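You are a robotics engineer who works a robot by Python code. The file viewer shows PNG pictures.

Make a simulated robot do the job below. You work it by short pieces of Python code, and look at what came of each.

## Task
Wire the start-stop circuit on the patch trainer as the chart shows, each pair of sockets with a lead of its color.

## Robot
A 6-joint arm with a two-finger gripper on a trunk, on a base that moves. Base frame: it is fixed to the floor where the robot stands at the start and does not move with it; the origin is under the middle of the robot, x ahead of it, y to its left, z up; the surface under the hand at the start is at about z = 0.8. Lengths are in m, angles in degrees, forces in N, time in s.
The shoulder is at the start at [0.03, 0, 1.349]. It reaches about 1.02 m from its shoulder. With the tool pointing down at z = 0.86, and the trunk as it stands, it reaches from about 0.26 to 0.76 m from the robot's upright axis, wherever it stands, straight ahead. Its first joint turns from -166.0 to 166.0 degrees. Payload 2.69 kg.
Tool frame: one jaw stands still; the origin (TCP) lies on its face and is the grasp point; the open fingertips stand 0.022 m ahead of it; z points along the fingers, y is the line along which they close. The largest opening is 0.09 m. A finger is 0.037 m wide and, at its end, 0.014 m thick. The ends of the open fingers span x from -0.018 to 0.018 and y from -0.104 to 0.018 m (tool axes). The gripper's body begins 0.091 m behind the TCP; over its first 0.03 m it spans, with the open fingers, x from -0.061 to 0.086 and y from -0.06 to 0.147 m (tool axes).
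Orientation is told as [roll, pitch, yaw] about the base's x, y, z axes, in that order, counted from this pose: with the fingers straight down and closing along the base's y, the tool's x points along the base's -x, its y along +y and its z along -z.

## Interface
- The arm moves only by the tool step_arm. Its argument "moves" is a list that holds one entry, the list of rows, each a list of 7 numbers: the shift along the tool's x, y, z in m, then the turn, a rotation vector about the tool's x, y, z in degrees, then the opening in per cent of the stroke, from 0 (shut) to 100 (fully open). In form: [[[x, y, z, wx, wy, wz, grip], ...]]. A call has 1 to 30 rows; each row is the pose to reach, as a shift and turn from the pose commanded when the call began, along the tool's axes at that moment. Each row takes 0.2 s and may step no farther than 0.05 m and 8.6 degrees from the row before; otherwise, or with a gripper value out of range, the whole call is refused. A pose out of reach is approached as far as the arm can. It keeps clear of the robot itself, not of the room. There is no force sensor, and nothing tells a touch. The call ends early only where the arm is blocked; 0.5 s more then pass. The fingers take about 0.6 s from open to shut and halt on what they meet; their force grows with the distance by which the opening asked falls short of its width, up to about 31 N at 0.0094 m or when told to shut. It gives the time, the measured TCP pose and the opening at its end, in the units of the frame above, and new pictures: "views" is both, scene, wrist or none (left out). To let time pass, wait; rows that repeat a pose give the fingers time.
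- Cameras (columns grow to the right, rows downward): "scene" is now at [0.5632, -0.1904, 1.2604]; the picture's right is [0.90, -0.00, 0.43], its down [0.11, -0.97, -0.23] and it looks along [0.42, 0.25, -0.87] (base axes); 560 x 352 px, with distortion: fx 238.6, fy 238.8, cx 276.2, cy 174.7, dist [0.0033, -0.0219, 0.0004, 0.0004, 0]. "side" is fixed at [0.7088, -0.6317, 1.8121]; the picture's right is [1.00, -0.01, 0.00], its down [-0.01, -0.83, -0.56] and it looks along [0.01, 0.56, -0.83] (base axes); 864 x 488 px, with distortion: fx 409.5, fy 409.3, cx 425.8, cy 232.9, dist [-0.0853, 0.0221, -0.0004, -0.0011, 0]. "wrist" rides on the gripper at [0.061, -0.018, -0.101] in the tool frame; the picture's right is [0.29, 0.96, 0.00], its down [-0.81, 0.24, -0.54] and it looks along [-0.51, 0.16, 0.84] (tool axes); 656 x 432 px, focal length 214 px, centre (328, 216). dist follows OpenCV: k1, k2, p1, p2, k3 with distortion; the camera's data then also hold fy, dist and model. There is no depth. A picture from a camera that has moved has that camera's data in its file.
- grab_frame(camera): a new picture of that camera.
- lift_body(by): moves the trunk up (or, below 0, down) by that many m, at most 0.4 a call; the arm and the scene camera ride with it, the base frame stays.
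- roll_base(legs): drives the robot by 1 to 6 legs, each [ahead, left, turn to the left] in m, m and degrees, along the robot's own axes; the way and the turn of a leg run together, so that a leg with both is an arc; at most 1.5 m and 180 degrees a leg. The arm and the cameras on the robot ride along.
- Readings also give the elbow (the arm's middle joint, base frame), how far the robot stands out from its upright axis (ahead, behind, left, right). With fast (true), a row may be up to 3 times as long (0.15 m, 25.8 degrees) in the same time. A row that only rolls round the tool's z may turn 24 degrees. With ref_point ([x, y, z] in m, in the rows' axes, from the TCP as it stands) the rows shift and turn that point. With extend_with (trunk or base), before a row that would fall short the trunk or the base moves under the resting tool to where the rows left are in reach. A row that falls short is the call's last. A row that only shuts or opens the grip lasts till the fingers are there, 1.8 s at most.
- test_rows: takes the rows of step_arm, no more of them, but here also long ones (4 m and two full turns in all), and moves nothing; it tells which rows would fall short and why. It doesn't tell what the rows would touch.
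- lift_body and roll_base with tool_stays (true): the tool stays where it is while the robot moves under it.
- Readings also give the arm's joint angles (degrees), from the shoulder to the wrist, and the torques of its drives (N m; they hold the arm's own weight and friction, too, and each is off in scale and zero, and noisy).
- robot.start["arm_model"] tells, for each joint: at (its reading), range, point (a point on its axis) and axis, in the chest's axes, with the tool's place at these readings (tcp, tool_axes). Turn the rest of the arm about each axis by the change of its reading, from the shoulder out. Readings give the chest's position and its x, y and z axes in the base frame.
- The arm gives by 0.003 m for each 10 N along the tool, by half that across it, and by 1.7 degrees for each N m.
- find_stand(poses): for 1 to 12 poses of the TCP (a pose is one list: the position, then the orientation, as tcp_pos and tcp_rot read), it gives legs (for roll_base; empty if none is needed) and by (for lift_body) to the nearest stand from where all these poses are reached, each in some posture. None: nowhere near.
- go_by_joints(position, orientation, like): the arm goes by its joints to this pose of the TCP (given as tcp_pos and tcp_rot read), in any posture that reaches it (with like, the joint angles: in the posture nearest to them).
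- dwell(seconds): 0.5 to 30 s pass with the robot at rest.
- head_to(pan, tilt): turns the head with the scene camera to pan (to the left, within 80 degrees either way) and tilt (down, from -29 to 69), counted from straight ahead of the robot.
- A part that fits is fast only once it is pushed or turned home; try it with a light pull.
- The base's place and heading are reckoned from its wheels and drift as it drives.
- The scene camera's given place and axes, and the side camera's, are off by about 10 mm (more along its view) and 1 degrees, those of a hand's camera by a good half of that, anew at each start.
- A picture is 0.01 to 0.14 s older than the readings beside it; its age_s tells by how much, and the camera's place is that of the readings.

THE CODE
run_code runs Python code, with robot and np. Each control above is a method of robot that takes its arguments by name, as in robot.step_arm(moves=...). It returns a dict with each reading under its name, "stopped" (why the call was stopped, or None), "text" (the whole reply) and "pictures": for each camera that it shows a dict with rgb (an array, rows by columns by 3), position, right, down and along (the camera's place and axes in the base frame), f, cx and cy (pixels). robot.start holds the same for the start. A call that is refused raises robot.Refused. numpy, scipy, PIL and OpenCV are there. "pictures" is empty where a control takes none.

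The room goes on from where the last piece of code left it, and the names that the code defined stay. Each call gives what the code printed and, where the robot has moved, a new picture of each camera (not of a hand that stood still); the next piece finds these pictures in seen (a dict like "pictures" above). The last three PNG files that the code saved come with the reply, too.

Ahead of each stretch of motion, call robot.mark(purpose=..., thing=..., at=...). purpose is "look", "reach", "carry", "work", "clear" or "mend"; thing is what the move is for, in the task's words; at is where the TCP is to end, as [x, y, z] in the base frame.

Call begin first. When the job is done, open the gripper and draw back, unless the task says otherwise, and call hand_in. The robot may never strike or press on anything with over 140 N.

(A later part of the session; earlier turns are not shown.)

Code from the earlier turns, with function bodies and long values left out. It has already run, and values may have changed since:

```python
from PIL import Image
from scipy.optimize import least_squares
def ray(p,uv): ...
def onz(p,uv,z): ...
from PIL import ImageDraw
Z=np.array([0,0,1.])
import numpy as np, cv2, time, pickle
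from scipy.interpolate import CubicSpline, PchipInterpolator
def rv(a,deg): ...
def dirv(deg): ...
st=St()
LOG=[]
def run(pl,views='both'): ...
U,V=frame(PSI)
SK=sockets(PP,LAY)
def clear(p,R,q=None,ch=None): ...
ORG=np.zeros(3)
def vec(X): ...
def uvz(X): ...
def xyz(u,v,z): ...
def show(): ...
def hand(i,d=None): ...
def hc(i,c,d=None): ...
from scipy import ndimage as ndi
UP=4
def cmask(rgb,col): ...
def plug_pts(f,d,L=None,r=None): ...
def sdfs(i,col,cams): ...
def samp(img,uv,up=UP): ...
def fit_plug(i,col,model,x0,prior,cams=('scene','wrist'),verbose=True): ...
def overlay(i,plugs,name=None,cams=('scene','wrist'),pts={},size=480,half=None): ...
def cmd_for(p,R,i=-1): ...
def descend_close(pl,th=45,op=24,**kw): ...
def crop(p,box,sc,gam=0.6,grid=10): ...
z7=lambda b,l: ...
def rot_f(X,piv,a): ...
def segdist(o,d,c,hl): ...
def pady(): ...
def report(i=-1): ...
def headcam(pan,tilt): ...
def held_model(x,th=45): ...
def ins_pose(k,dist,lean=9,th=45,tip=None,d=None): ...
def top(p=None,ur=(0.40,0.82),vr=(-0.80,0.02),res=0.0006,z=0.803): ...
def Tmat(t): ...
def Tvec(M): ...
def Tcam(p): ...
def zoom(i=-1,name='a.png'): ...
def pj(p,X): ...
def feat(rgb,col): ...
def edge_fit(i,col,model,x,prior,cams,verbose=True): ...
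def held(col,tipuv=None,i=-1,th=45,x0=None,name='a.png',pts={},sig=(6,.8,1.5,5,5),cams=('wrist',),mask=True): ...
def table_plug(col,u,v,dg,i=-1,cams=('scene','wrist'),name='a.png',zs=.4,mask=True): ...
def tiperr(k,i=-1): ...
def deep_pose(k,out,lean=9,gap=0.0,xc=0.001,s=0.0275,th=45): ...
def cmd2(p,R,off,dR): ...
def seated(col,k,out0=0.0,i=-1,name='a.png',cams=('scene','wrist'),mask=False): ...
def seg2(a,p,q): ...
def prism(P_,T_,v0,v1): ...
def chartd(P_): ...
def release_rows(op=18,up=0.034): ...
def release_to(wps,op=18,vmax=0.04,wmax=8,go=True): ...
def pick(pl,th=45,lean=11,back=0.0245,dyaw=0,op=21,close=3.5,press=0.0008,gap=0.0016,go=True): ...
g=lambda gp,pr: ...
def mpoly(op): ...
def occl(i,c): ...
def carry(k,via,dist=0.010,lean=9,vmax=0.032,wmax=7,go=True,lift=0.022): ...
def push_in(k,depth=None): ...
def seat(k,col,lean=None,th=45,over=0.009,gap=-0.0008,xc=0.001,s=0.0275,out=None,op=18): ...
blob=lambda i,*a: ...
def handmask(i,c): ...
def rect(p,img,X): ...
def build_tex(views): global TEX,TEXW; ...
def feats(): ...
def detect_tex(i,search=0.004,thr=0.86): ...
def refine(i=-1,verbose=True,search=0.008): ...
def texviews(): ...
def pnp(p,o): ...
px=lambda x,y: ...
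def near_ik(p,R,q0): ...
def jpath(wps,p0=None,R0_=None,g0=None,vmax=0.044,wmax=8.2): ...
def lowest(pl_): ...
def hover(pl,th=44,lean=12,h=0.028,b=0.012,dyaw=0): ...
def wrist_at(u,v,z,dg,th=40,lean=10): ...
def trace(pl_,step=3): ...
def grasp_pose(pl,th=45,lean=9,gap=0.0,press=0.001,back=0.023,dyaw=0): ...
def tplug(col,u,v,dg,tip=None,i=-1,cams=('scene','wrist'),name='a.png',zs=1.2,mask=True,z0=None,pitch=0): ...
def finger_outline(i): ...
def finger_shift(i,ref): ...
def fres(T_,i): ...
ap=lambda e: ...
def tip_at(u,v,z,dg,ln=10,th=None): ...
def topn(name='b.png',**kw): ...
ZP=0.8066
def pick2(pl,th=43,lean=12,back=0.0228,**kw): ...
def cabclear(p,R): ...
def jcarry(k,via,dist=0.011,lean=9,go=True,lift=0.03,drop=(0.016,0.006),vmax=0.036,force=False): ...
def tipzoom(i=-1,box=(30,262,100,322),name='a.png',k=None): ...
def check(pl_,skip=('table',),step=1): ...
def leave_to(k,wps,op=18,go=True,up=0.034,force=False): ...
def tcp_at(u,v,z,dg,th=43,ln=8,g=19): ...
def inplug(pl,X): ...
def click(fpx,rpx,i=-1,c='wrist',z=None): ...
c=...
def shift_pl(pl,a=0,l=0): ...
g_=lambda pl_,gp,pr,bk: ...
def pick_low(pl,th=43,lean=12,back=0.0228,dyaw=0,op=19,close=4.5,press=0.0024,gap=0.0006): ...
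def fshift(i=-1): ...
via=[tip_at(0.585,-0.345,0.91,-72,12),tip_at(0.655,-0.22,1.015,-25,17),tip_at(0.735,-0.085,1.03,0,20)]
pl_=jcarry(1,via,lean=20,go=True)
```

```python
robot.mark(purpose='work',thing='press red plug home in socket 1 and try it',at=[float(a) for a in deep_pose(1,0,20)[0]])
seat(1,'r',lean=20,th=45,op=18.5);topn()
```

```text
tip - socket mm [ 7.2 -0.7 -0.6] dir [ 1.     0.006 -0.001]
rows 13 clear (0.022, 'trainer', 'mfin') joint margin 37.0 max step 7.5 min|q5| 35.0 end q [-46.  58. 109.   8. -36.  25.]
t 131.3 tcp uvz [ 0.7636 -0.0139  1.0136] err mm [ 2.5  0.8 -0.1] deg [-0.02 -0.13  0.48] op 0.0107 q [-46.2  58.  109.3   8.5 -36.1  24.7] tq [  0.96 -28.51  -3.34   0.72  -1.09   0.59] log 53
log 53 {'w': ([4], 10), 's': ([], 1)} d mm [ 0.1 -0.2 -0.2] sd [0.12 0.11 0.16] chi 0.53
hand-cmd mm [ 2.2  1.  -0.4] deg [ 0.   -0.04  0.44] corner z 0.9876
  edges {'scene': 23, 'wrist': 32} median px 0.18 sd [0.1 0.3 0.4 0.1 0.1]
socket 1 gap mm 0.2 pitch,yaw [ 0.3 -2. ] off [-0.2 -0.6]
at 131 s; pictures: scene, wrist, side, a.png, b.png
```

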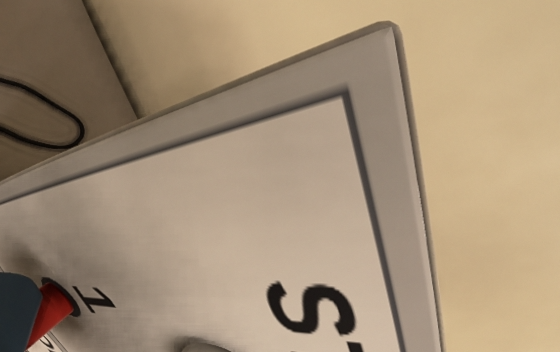

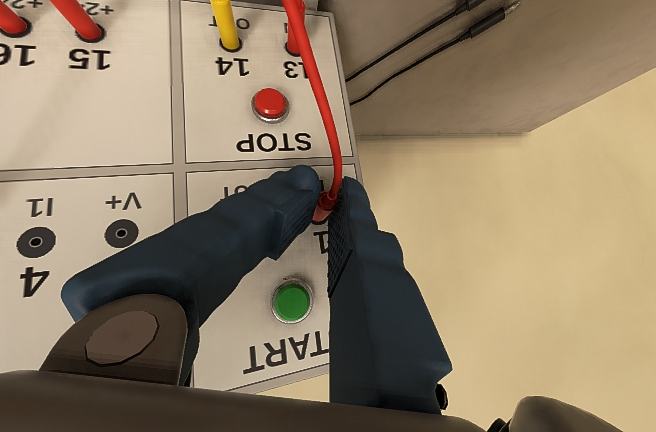

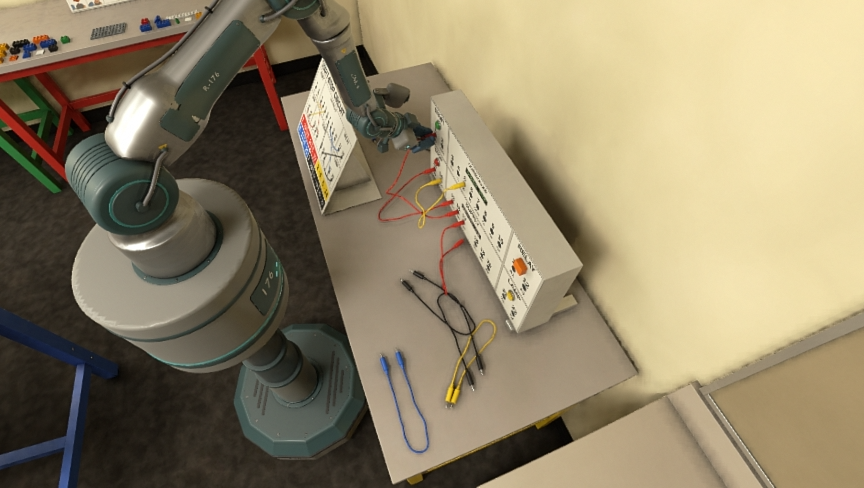

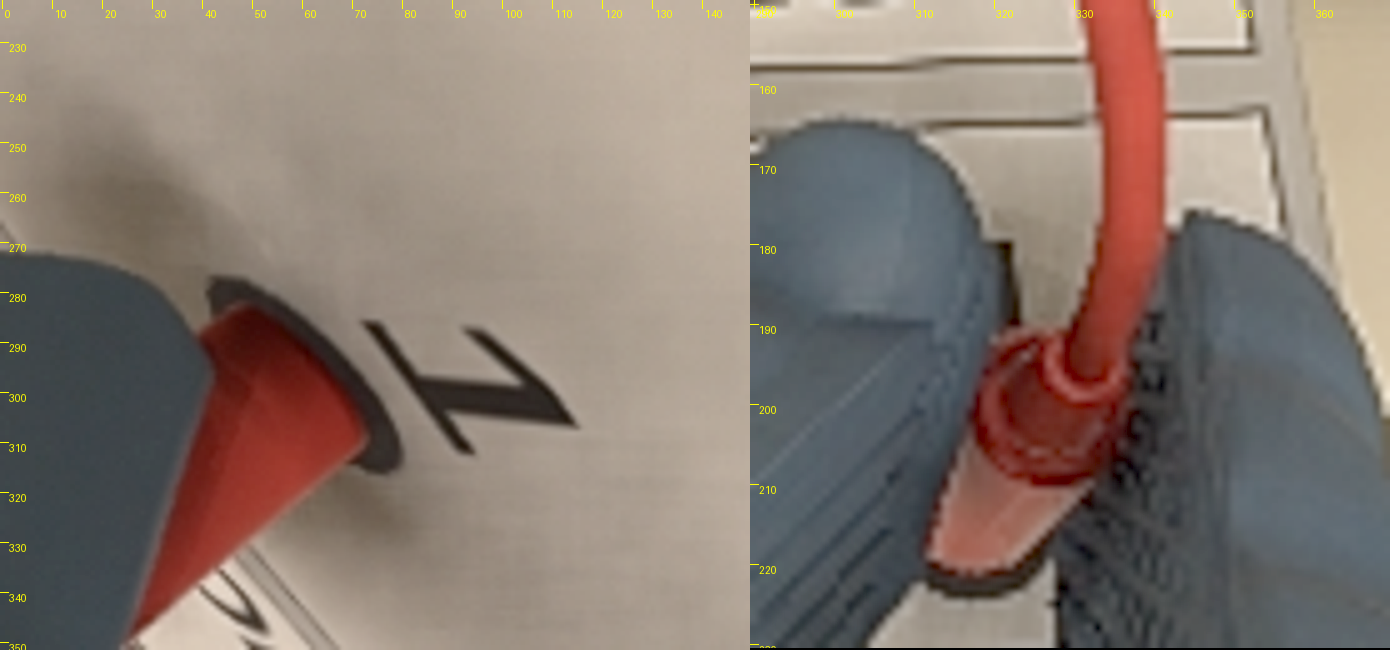

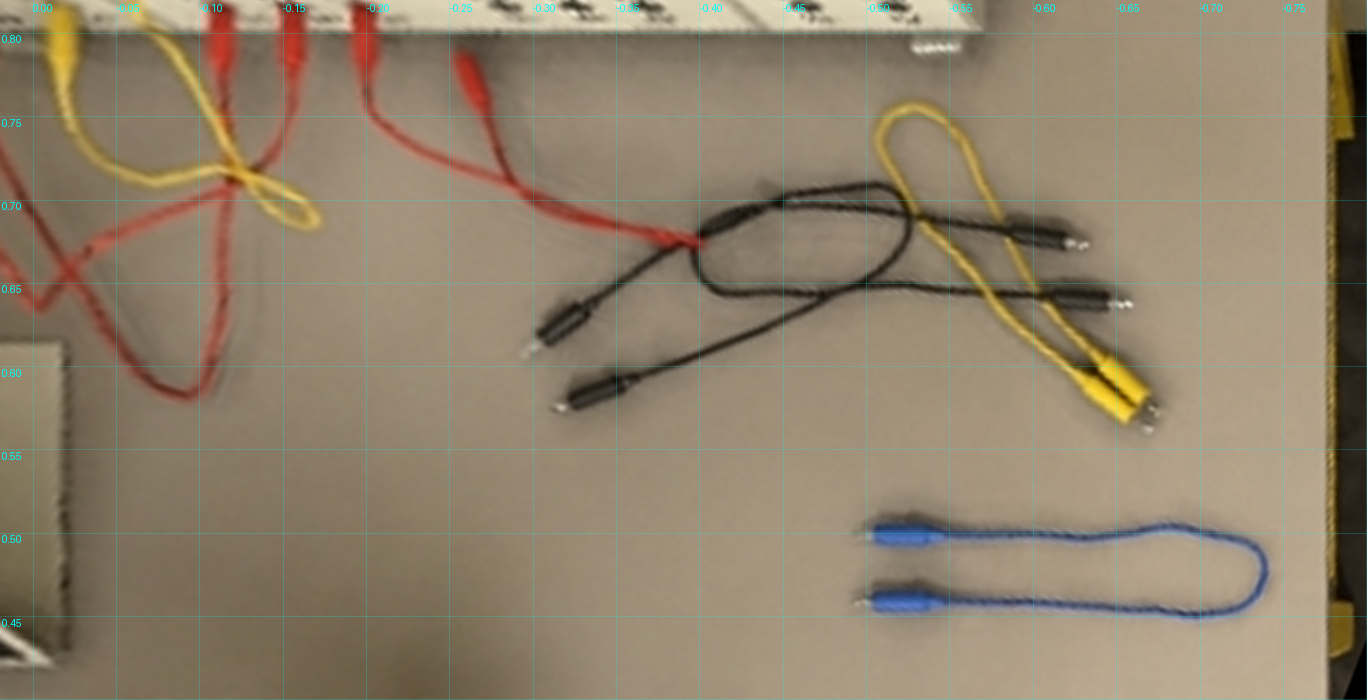

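```python
r3=tplug('r',0.785,-0.254,22,i=45,cams=('wrist','scene'),zs=0.3,name=None,mask=False,tip=None)
r3=tplug('r',0.785,-0.254,22,i=47,cams=('wrist',),zs=0.3,name='a.png')
# 3D curve of a cable from several views
def cable_fit(col,P0,views,fix=(),it=3,w=1.0):
    S=[]
    for i,c in views:
        p=hc(i,c);m=cmask(LOG[i]['pics'][c]['rgb'],col) if c!='side' else cmask_side(LOG[i]['pics'][c]['rgb'],col)
        S.append((p,(ndi.distance_transform_edt(~m)-ndi.distance_transform_edt(m))/UP,occl(i,c).astype(float) if c!='side' else None))
    P0=np.array(P0,float);n=len(P0);t=np.linspace(0,n-1,8*n)
    def f(x):
        P=x.reshape(-1,3);Q=CubicSpline(np.arange(n),P)(t);X=ORG+Q[:,:1]*U+Q[:,1:2]*V+Q[:,2:]*Z;r=[((P-P0)/np.where(np.isin(np.arange(n),fix),.0005,.02)[:,None]).ravel(),np.minimum(Q[:,2]-.802,0)*2000]
        for p,sd,oc in S:
            uv=pj(p,X);h,w_=p['rgb'].shape[:2];ok=(uv[:,0]>1)&(uv[:,0]<w_-2)&(uv[:,1]>1)&(uv[:,1]<h-2)&((X-p['position'])@p['along']>.02)
            if oc is not None: ok&=samp(oc,uv,1)<.3
            r.append(np.where(ok,samp(sd,uv)+.8,0)*.5)
        return np.concatenate(r)
    s=least_squares(f,P0.ravel(),loss='soft_l1',x_scale=.003,diff_step=1e-4,max_nfev=60);return s.x.reshape(-1,3),s.cost
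def cmask_side(rgb,col):
    a=cv2.resize(np.asarray(rgb).astype(np.float32),None,fx=UP,fy=UP,interpolation=cv2.INTER_CUBIC);R_,G_,B_=a[...,0],a[...,1],a[...,2];s=R_+G_+B_+15
    return {'r':(R_-G_)/s>0.15,'y':((R_+G_)/2-B_)/s>0.17,'b':(B_-R_)/s>0.03,'k':a.max(2)<80}[col]
def drawcurve(P,views,name='b.png'):
    n=len(P);Q=CubicSpline(np.arange(n),P)(np.linspace(0,n-1,8*n));X=ORG+Q[:,:1]*U+Q[:,1:2]*V+Q[:,2:]*Z;ims=[]
    for i,c in views:
        p=hc(i,c);im=Image.fromarray(LOG[i]['pics'][c]['rgb']).copy();dr=ImageDraw.Draw(im)
        for q,x in zip(pj(p,X),X):
            if (x-p['position'])@p['along']>.02: dr.point(tuple(q),fill=(0,255,255))
        ims.append(np.asarray(im)[:432,:656] if c!='side' else np.asarray(im)[50:482,200:856])
    Image.fromarray(np.vstack([np.hstack(ims[:2]),np.hstack(ims[2:4])])).save(name)
P0=[(0.752,-0.236,0.863),(0.735,-0.245,0.858),(0.718,-0.275,0.84),(0.703,-0.305,0.82),(0.688,-0.345,0.805),(0.68,-0.385,0.804),(0.676,-0.41,0.82),(0.68,-0.40,0.84),(0.688,-0.36,0.84),(0.70,-0.32,0.825),(0.72,-0.285,0.81),(0.748,-0.271,0.807)]
vs=[(47,'wrist'),(48,'wrist'),(44,'wrist'),(53,'side')]
C3,c=cable_fit('r',P0,vs+[(50,'wrist'),(45,'wrist')],fix=(0,));print(C3.round(3),c);drawcurve(C3,vs)
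```

```text
edges {'wrist': 6, 'scene': 2} median px 0.21 sd [1.  2.6 5.  0.2 0. ]
plug u,v,dir,z [ 0.7846 -0.2611  9.3252  0.8066] moved [ -0.4  -7.1 -12.7  -0.   -0. ]
  edges {'wrist': 72} median px 0.2 sd [0.6 0.2 0.5 0.4 0.1]
plug u,v,dir,z [ 0.7855 -0.2591 39.2544  0.8069] moved [ 0.5 -5.1 17.3  0.3 -0. ]
Traceback (most recent call last):
  File "code108", line 31, in <module>
    C3,c=cable_fit('r',P0,vs+[(50,'wrist'),(45,'wrist')],fix=(0,));print(C3.round(3),c);drawcurve(C3,vs)
         ~~~~~~~~~^^^^^^^^^^^^^^^^^^^^^^^^^^^^^^^^^^^^^^^^^^^^^^^^
  File "code108", line 7, in cable_fit
    p=hc(i,c);m=cmask(LOG[i]['pics'][c]['rgb'],col) if c!='side' else cmask_side(LOG[i]['pics'][c]['rgb'],col)
KeyError: 'side'
at 131 s; pictures: a.png
```

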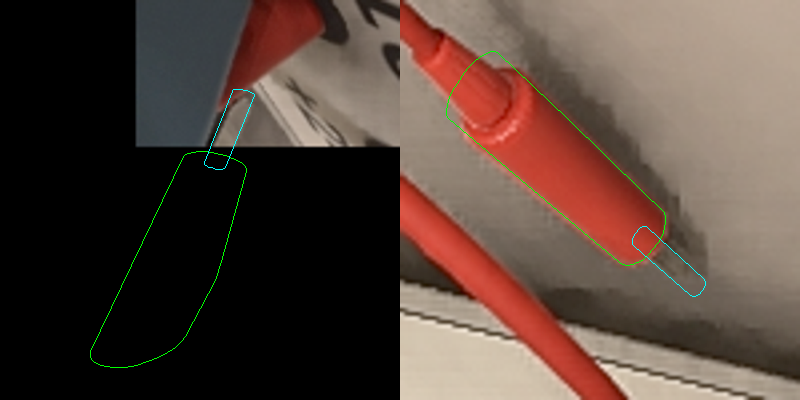

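```python
LOG[53]['pics']['side']=robot.grab_frame(camera='side')['pictures']['side']
a=crop(LOG[47]['pics']['wrist'],(180,50,270,135),7,0.6);b=crop(LOG[48]['pics']['wrist'],(576,105,656,190),7,0.6)
im=Image.new('RGB',(a.width+b.width,a.height));im.paste(a,(0,0));im.paste(b,(a.width,0));im.save('a.png')
P0=[(0.752,-0.236,0.863),(0.735,-0.245,0.858),(0.718,-0.275,0.84),(0.703,-0.305,0.82),(0.688,-0.345,0.805),(0.68,-0.385,0.804),(0.676,-0.41,0.82),(0.68,-0.40,0.84),(0.688,-0.36,0.84),(0.70,-0.32,0.825),(0.72,-0.29,0.812),(0.752,-0.278,0.808)]
C3,c=cable_fit('r',P0,vs+[(50,'wrist'),(45,'wrist')],fix=(0,));print(C3.round(3),c);drawcurve(C3,vs)
```

```text
[[ 0.752 -0.236  0.863]
 [ 0.733 -0.243  0.86 ]
 [ 0.713 -0.267  0.851]
 [ 0.7   -0.311  0.835]
 [ 0.682 -0.354  0.817]
 [ 0.678 -0.387  0.803]
 [ 0.673 -0.409  0.82 ]
 [ 0.673 -0.394  0.844]
 [ 0.68  -0.355  0.847]
 [ 0.697 -0.313  0.831]
 [ 0.731 -0.288  0.817]
 [ 0.756 -0.281  0.811]] 31.422392937389798
at 131 s; pictures: a.png, b.png
```

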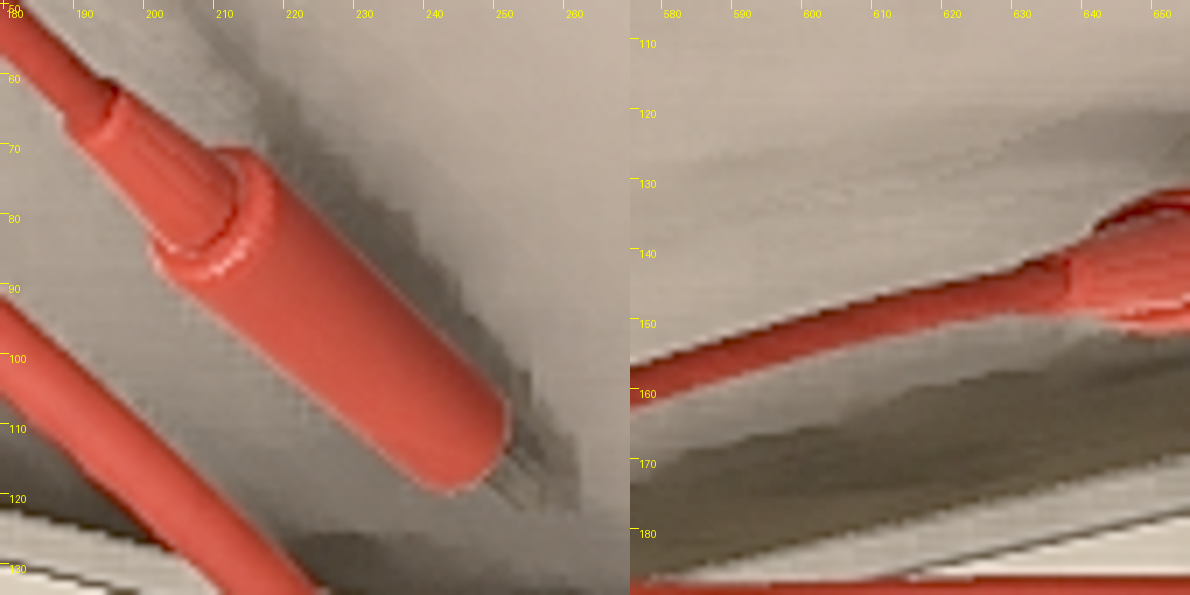

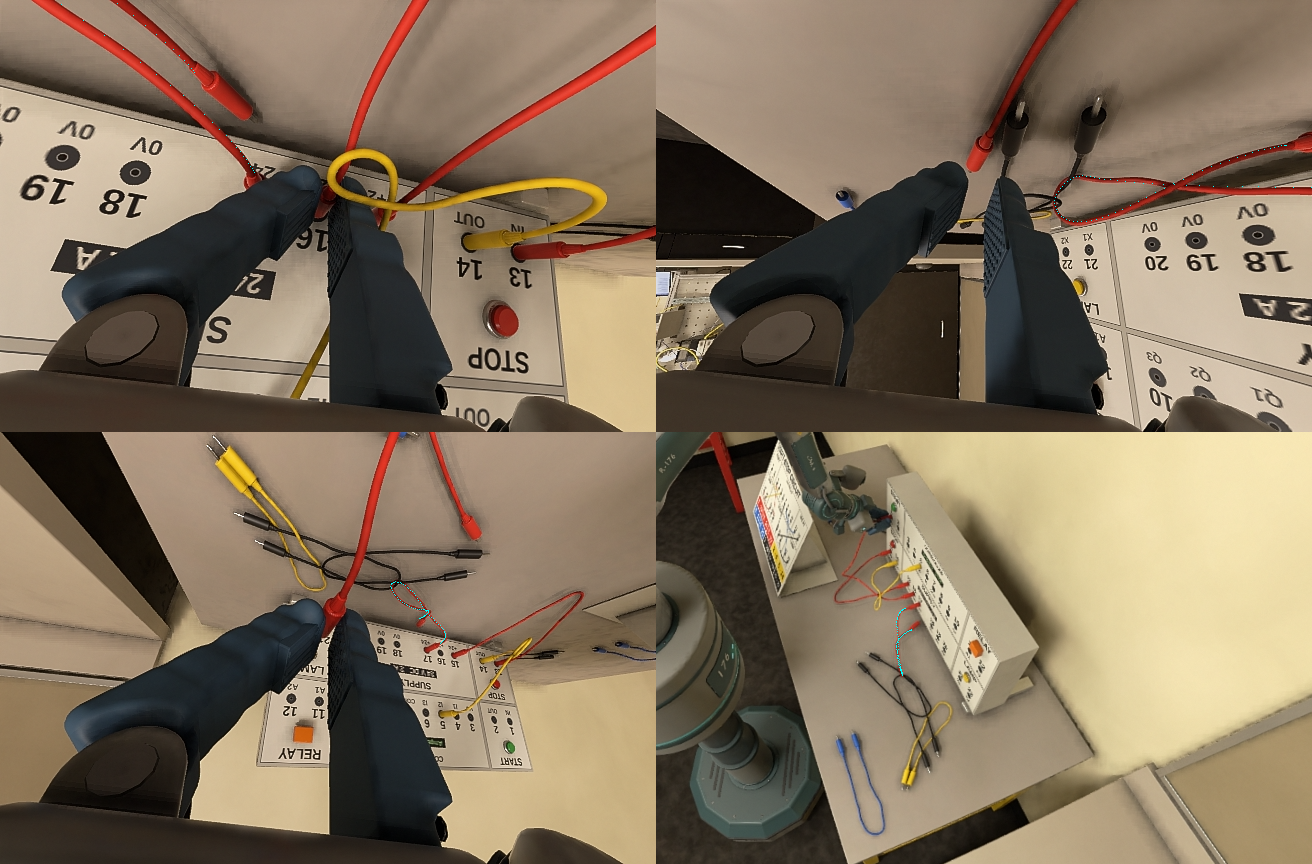

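```python
def tri2(obs):
    A=np.zeros((3,3));b=np.zeros(3)
    for i,c,uv in obs:
        p=hc(i,c);d=ray(p,uv);d=d/np.linalg.norm(d);M=np.eye(3)-np.outer(d,d);A+=M;b+=M@p['position']
    X=np.linalg.solve(A,b);print(uvz(X).round(4),[(pj(hc(i,c),X)-uv).round(1) for i,c,uv in obs]);return X
sl=tri2([(47,'wrist',(192.7,65.2)),(48,'wrist',(637.5,145.5))])
fr=tri2([(47,'wrist',(245,112.8)),(45,'scene',(51.5,334.3))])
tp=tri2([(47,'wrist',(256,123)),(45,'scene',(69,308))])
for a,b in((sl,fr),(fr,tp)):
    e=vec(b-a);print(np.linalg.norm(e),np.degrees(np.arctan2(e[1],e[0])),np.degrees(np.arcsin(e[2]/np.linalg.norm(e))))
r3=tplug('r',0.787,-0.258,34,i=47,cams=('wrist',),zs=0.3,name='a.png',pitch=8,mask=False)
print(uvz(onz(hc(47,'wrist'),(209.5,79.5),ZP+.002)))
```

```text
[ 0.7456 -0.2767  0.8161] [array([ 0.1, -0. ]), array([-0.,  0.])]
[ 0.784 -0.259  0.808] [array([ 0.3, -0.1]), array([0.3, 0.2])]
[ 0.797  -0.2534  0.8049] [array([ 0.6, -0.3]), array([0.7, 0.5])]
0.043146144541936424 24.75593626816944 -10.843473606326254
0.01447035215452775 23.30238842017682 -12.408832406963047
  edges {'wrist': 77} median px 0.12 sd [0.6 0.2 1.1 0.4 0.8]
plug u,v,dir,z [ 0.7856 -0.2604 25.1157  0.8061] moved [ -1.4  -2.4  -8.9  -0.5 -11. ]
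[ 0.7612 -0.2756  0.8086]
at 131 s; pictures: a.png
```

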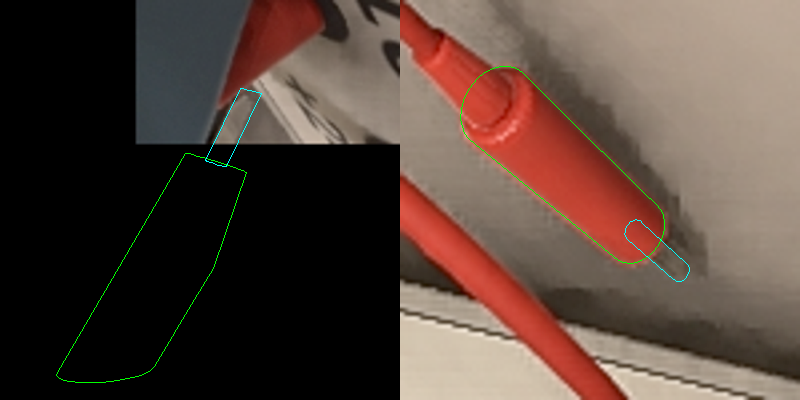

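```python
r3=(0.7845,-0.2598,24.8,0.8115)
CAB={'r3':[tuple(c) for c in C3[:4]],'y1':[(0.752,-0.216,1.004),(0.73,-0.21,0.97),(0.715,-0.19,0.88),(0.69,-0.21,0.86)]}
pg,Rg=grasp_pose(r3,th=48,lean=12,gap=0.002,press=0.0024,back=0.0245,dyaw=-10)
for c in[(-.018,-.017,.022),(-.018,-.031,.022),(-.018,.018,.022),(.018,.003,.022)]: print(uvz(pg+Rg@np.array(c)))
print(clear(pg,Rg,near_ik(pg,Rg,st.q),st.ch),cabclear(pg,Rg))
ph=pg+0.026*Z-0.006*V-0.005*U;Rh=Rg
wps=[tcp_at(0.735,-0.13,1.075,3,45,16),tcp_at(0.715,-0.275,1.045,10,46,12),tcp_at(0.735,-0.295,0.93,14,48,12),(ph,Rh,19)]
pl_=leave_to(1,wps,op=18.5,go=False);trace(pl_,1)
```

```text
[ 0.7893 -0.2782  0.8252]
[ 0.7928 -0.2914  0.8223]
[ 0.7806 -0.2451  0.8325]
[ 0.7596 -0.26    0.8032]
(0.009, 'plug17', 'ffin') (-0.005, 'r3', 'ffin')
rows 11 clear (0.017, 'plug17', 'ffin') joint margin 20.8 max step 12.0 min|q5| 36.0 end q [-11.  79. 102. -34. -50.  15.]
lowest finger z 0.87
0 [ 0.761 -0.015  1.014] [-46.  58. 110.   8. -36.  25.] (0.006, 'plug1', 'ffin')
1 [ 0.761 -0.014  1.014] [-46.  58. 110.   9. -36.  25.] (0.006, 'plug1', 'ffin')
2 [ 0.757 -0.018  1.034] [-46.  55. 112.   8. -36.  25.] (0.027, 'plug1', 'ffin')
3 [ 0.745 -0.048  1.06 ] [-43.  50. 117.   5. -36.  25.] (0.047, 'chart', 'wcam')
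4 [ 0.738 -0.089  1.072] [-39.  48. 121.  -0. -36.  25.] (0.055, 'trainer', 'mfin')
5 [ 0.735 -0.131  1.075] [-33.  46. 124.  -6. -38.  24.] (0.057, 'trainer', 'mfin')
6 [ 0.735 -0.173  1.071] [-28.  47. 125. -13. -39.  23.] (0.056, 'plug5', 'mfin')
7 [ 0.731 -0.215  1.064] [-22.  47. 126. -20. -41.  22.] (0.058, 'trainer', 'mfin')
8 [ 0.723 -0.256  1.055] [-16.  49. 126. -27. -43.  20.] (0.066, 'plug5', 'ffin')
9 [ 0.716 -0.282  1.027] [-11.  53. 125. -33. -46.  18.] (0.067, 'plug5', 'ffin')
10 [ 0.725 -0.29   0.986] [ -9.  60. 120. -35. -49.  16.] (0.059, 'plug5', 'ffin')
11 [ 0.733 -0.294  0.944] [ -9.  66. 115. -36. -50.  15.] (0.052, 'trainer', 'mfin')
12 [ 0.739 -0.293  0.902] [ -9.  72. 109. -36. -50.  15.] (0.046, 'trainer', 'mfin')
13 [ 0.748 -0.283  0.871] [-10.  77. 104. -35. -50.  15.] (0.03, 'plug17', 'ffin')
14 [ 0.753 -0.276  0.856] [-11.  79. 102. -34. -50.  15.] (0.017, 'plug17', 'ffin')
at 131 s; pictures: none, as the robot has not moved
```

```python
robot.mark(purpose='reach',thing='free plug of the red lead 3-17',at=[float(a) for a in ph])
pl_=leave_to(1,wps,op=18.5,go=True)
r3f=tplug('r',0.7845,-0.2598,24.8,cams=('wrist','scene'),zs=0.5,name='a.png',pitch=10,z0=0.8072)
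```

```text
rows 11 clear (0.017, 'plug17', 'ffin') joint margin 20.8 max step 12.0 min|q5| 36.0 end q [-11.  79. 102. -34. -50.  15.]
lowest finger z 0.87
t 135.3 tcp uvz [ 0.7502 -0.2735  0.8568] err mm [-2.5  2.1  0.8] deg [-0.23  0.32  0.23] op 0.0168 q [-11.9  78.5 103.1 -32.7 -50.4  14.5] tq [ -0.33 -30.57  -3.78   0.1   -2.18   0.34] log 54
log 54 {'w': ([2, 20], 11), 's': ([], 5)} d mm [ 0.3 -0.6 -0.2] sd [0.12 0.08 0.08] chi 0.68
hand-cmd mm [-2.2  1.6  0.8] deg [-0.21  0.3   0.18] corner z 0.8299
  edges {'wrist': 48, 'scene': 6} median px 0.13 sd [0.1 0.1 0.3 0.1 0.6]
plug u,v,dir,z [ 0.7844 -0.2597 26.6667  0.8064] moved [ -0.1   0.1   1.9  -0.8 -10.6]
at 135 s; pictures: scene, wrist, side, a.png
```

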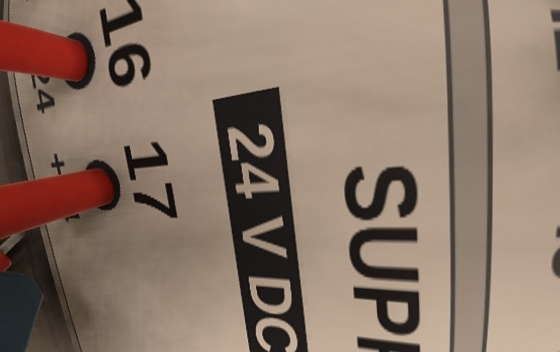

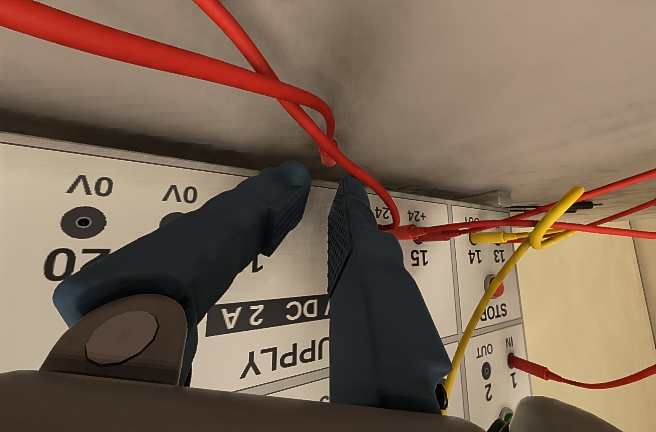

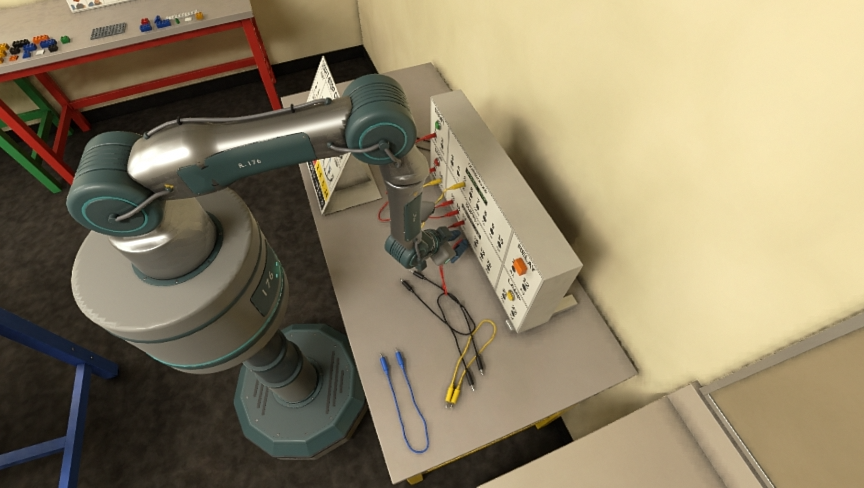

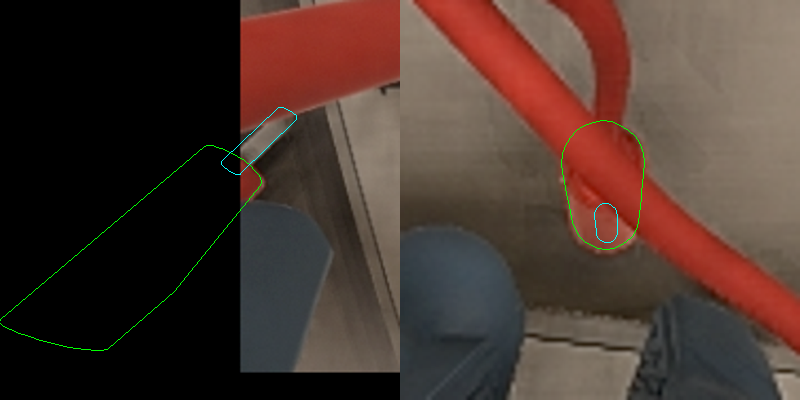

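```python
r3=(0.7844,-0.2597,26.0,0.811)
robot.mark(purpose='reach',thing='free plug of the red lead 3-17',at=[float(a) for a in pg])
pick2(r3,th=48,lean=10,back=0.0245,dyaw=-10,press=0.0038,gap=0.001,op=18.5,close=3.5)
```

```text
rows 6 clear (0.009, 'plug17', 'ffin') joint margin 34.6 max step 2.6 min|q5| 50.0 end q [-12.  83.  97. -32. -50.  13.]
t 137.1 tcp uvz [ 0.7611 -0.2724  0.8277] err mm [ 1.  -0.6  0.1] deg [0.02 0.26 0.2 ] op 0.0037 q [-12.4  82.7  97.9 -32.3 -49.6  13. ] tq [ -1.14 -31.22  -2.04   0.13  -2.24   0.38] log 55
log 55 {'w': ([2], 8), 's': ([], 2)} d mm [-0.  -0.2  0.1] sd [0.16 0.1  0.09] chi 0.86
hand-cmd mm [ 0.2 -0.5  0.5] deg [0.01 0.28 0.25] corner z 0.8009
at 137 s; pictures: scene, wrist, side, a.png
```

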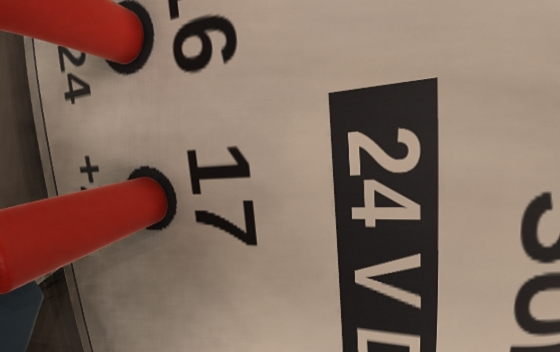

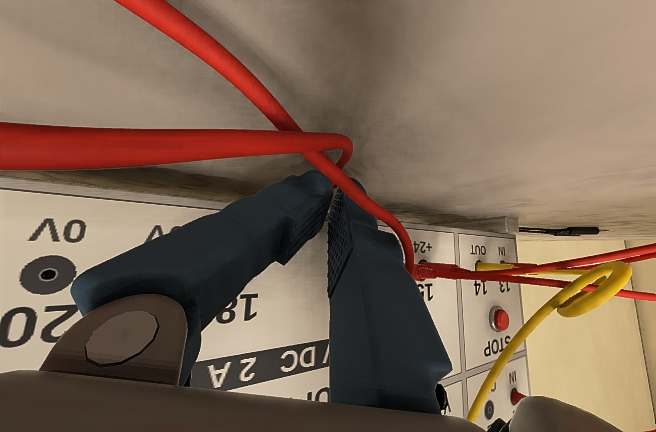

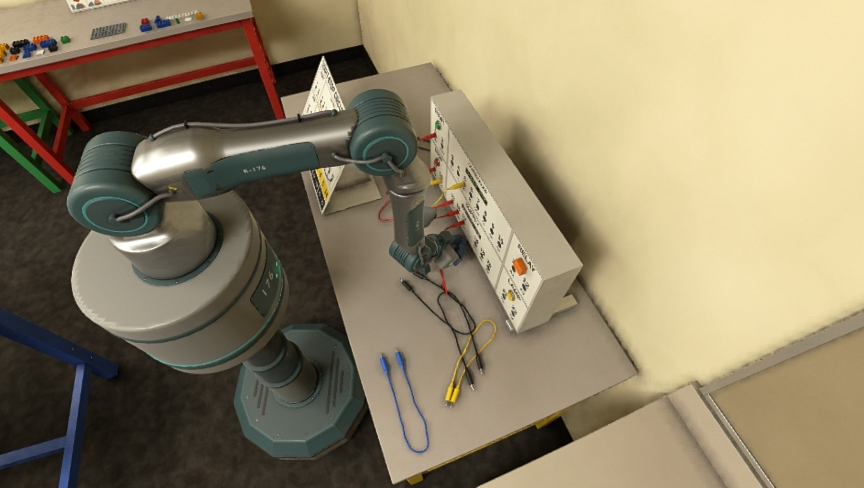

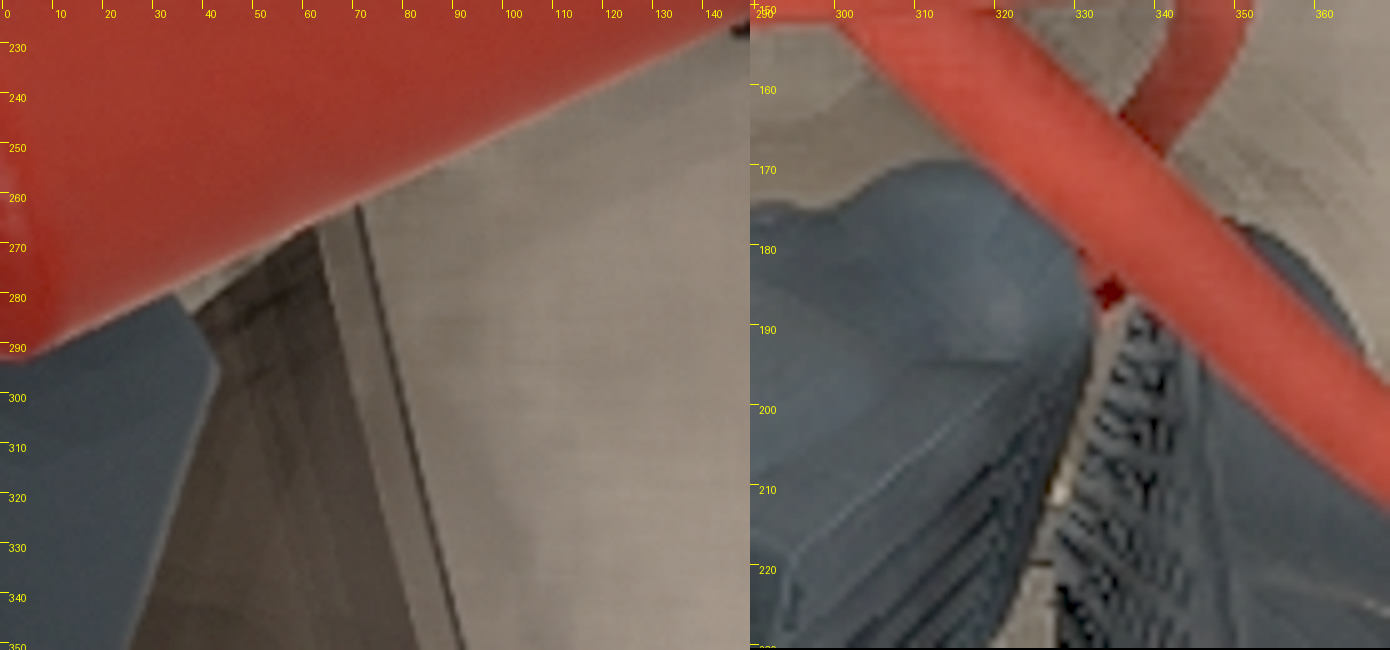

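```python
a=crop(LOG[55]['pics']['wrist'],(250,110,430,250),7,0.5,20);a.save('a.png')
sp=robot.grab_frame(camera='side')['pictures']['side']
crop(sp,(420,215,500,285),12,0.6,10).save('b.png')
overlay(55,[(xyz(.7844,-.2597,.8064),dirv(26)*np.cos(.18)-Z*np.sin(.18))],'c.png',size=600,half=0.03)
```

```text
at 137 s; pictures: a.png, b.png, c.png
```

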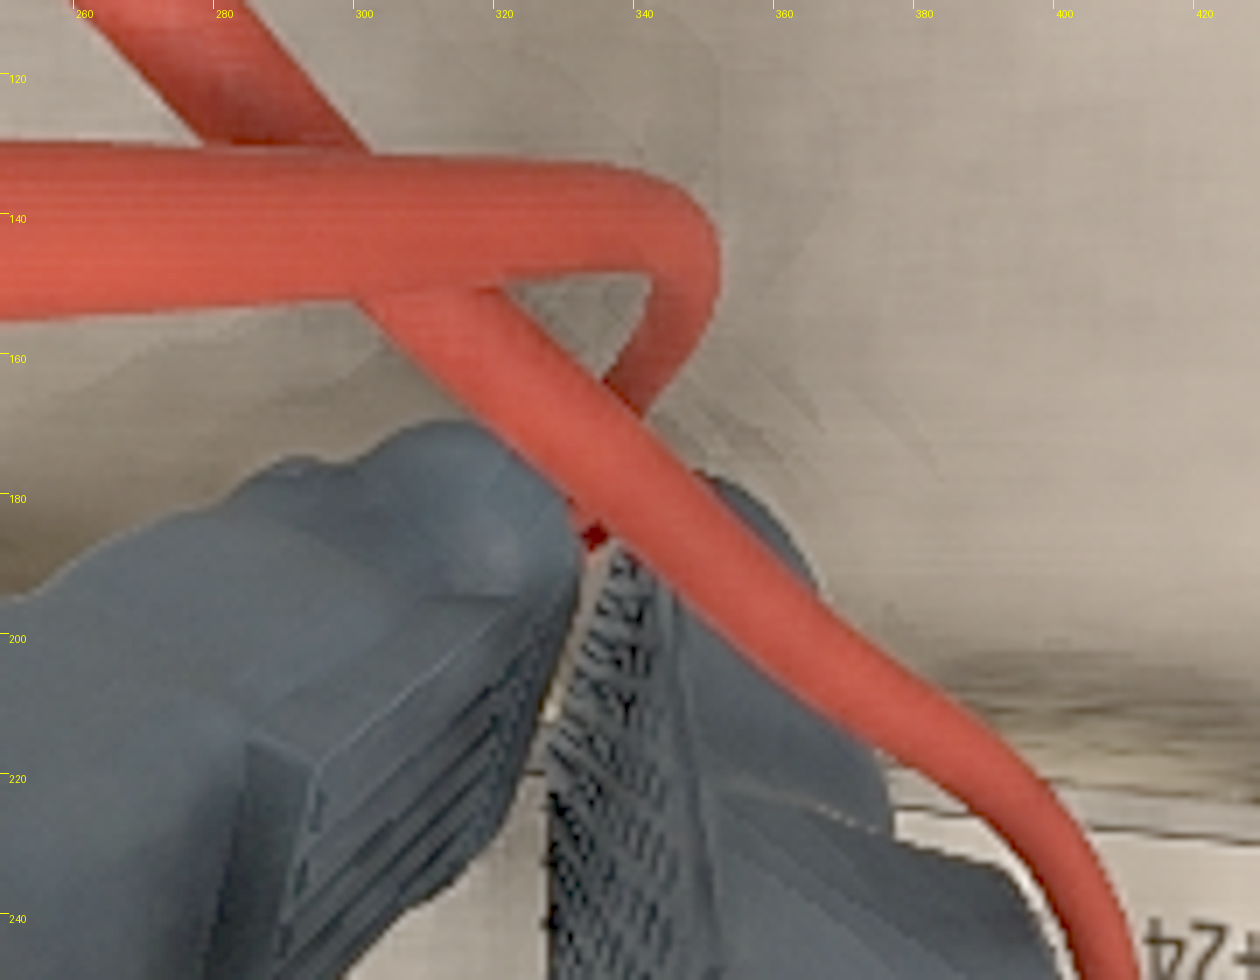

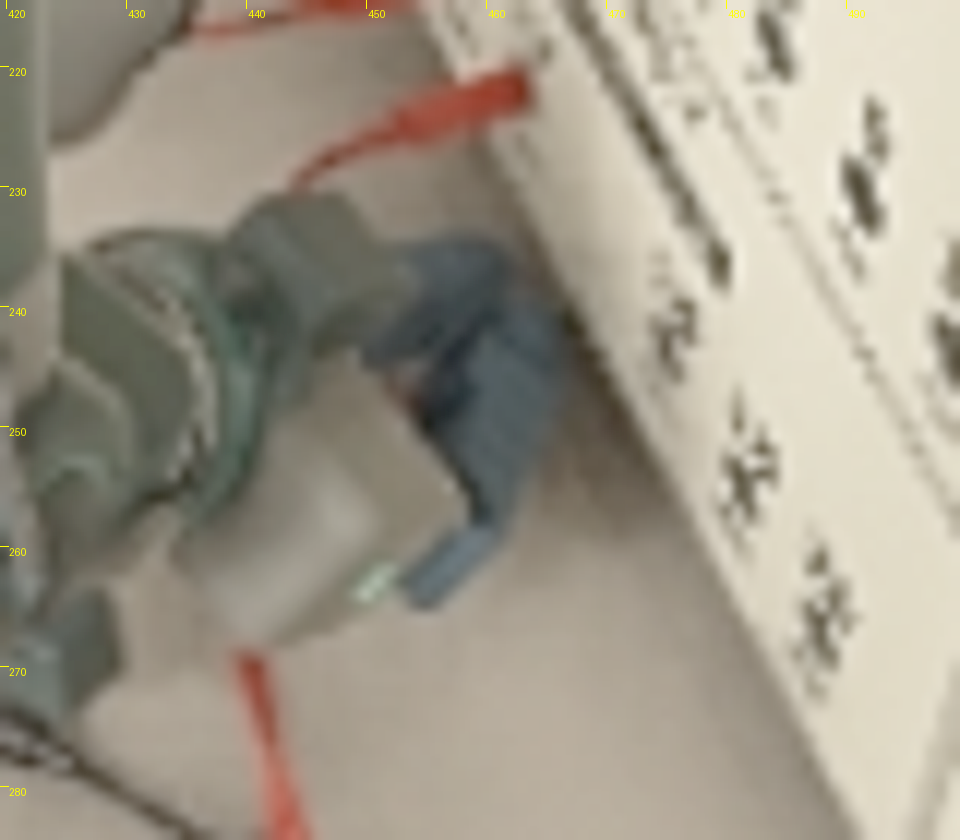

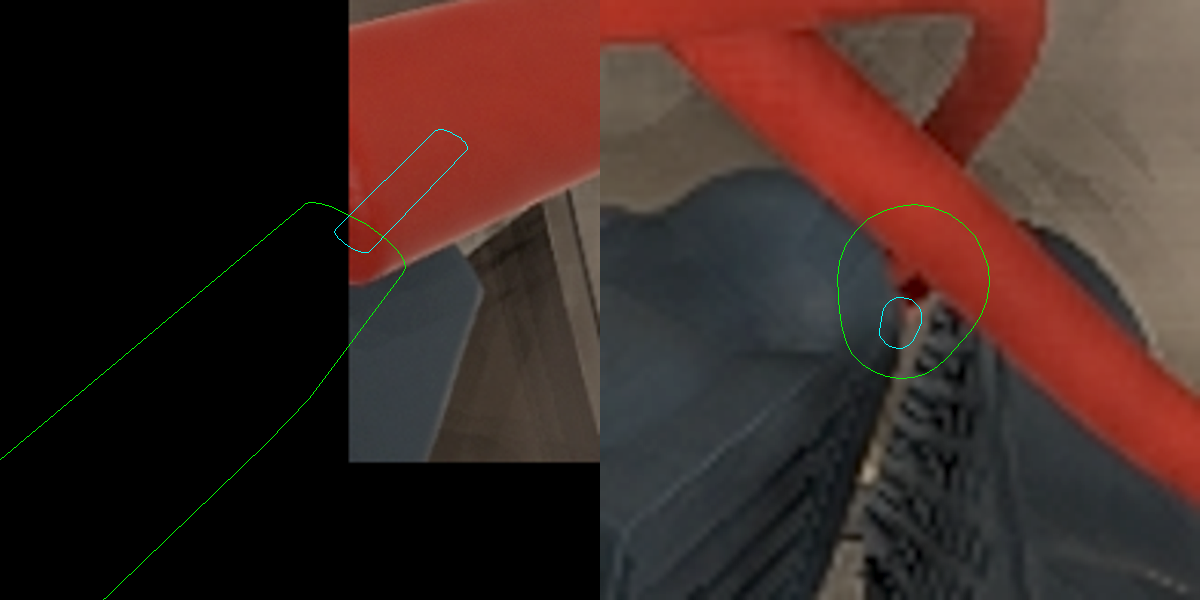

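```python
p0=st.cp.copy();R=st.cR.copy();d=dirv(12)
R2=rv(Z,0)@R
rows=[(p0-0.0008*Z,R,0),(p0-0.0008*Z,R,0),(p0-0.008*d,R,0),(p0-0.02*d+0.0005*Z,R,0),(p0-0.03*d,R,0),(p0-0.03*d,R,0)]
check(rows)
robot.mark(purpose='mend',thing='red plug of lead 3-17, drawn out from the panel foot',at=[float(a) for a in rows[-1][0]])
run(rows);show();refine();report();zoom()
```

```text
rows 6 clear (0.011, 'plug17', 'ffin') joint margin 34.5 max step 1.9 min|q5| 50.0 end q [-11.  83. 102. -32. -53.  10.]
t 138.7 tcp uvz [ 0.7319 -0.2777  0.8276] err mm [1.2 0.3 0. ] deg [-0.11  0.25  0.05] op 0.0 q [-11.2  82.5 102.3 -31.5 -53.2   9.9] tq [ -0.93 -28.31  -1.77   0.11  -2.04   0.37] log 56
log 56 {'w': ([2], 6), 's': ([], 5)} d mm [-0.1 -0.1  0.1] sd [0.2  0.12 0.12] chi 0.97
hand-cmd mm [ 0.8 -0.1 -0. ] deg [-0.09  0.21  0.13] corner z 0.8004
at 139 s; pictures: scene, wrist, side, a.png
```

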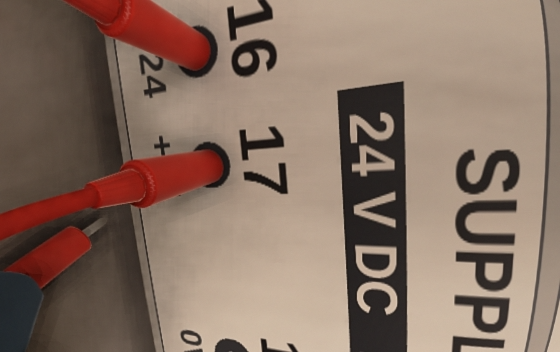

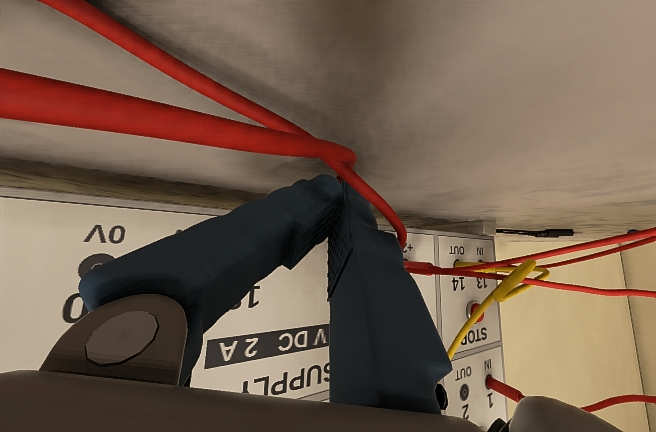

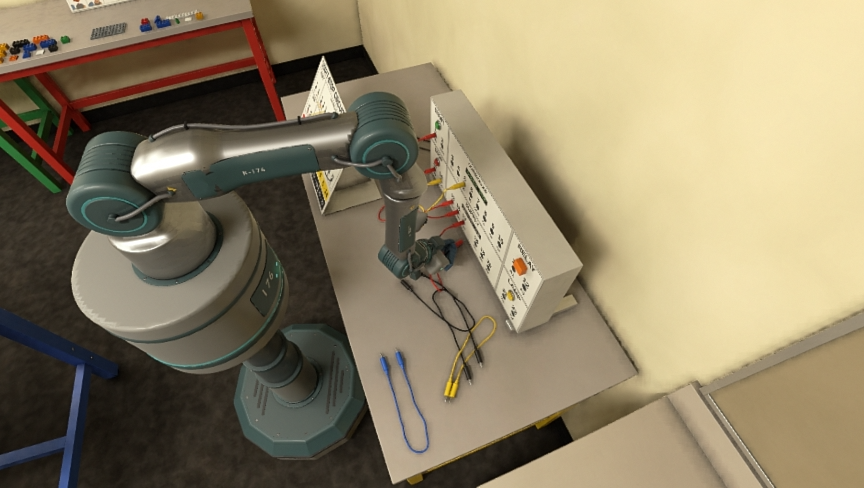

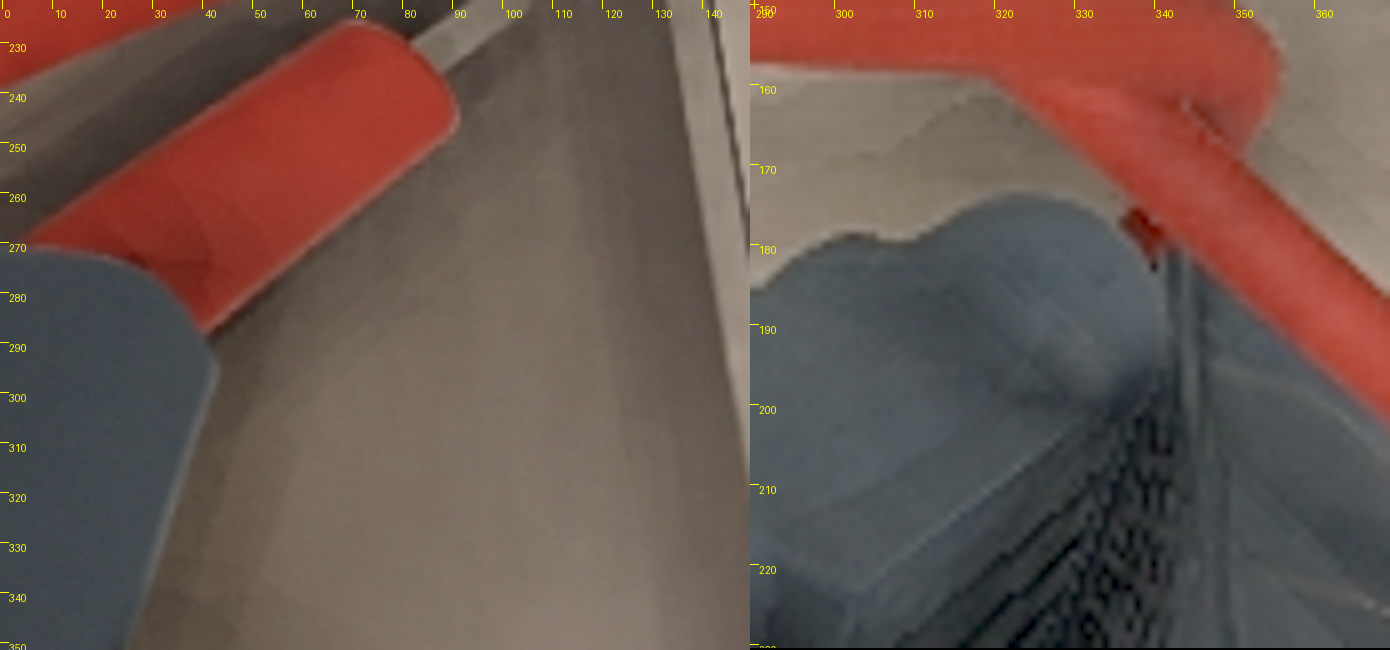

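```python
fshift()
print(click((79,236),(12,289),c='scene'))
r3=tplug('r',*click((79,236),(12,289),c='scene'),tip=np.array([105,220]),cams=('scene',),zs=0.1,name='a.png',mask=False)
hp,hR=hand(56)
print('corner in plug frame',inplug(r3,hp+hR@np.array([.018,.003,.022])))
topn()
```

```text
scene shift (array([ 0.7534, -0.3819]), np.float64(0.13712017134491375))
click len 0.0263
(np.float64(0.7824384992114723), np.float64(-0.2608540519583425), 20.3866624210551)
click len 0.0263
  edges {'scene': 56} median px 0.22 sd [0.1 0.1 0.3 0.1 0.1]
plug u,v,dir,z [ 0.782  -0.2615 17.7597  0.8065] moved [-0.4 -0.6 -2.6 -0.1 -0. ]
corner in plug frame [-48.5   7.2   0.5]
at 139 s; pictures: a.png, b.png
```

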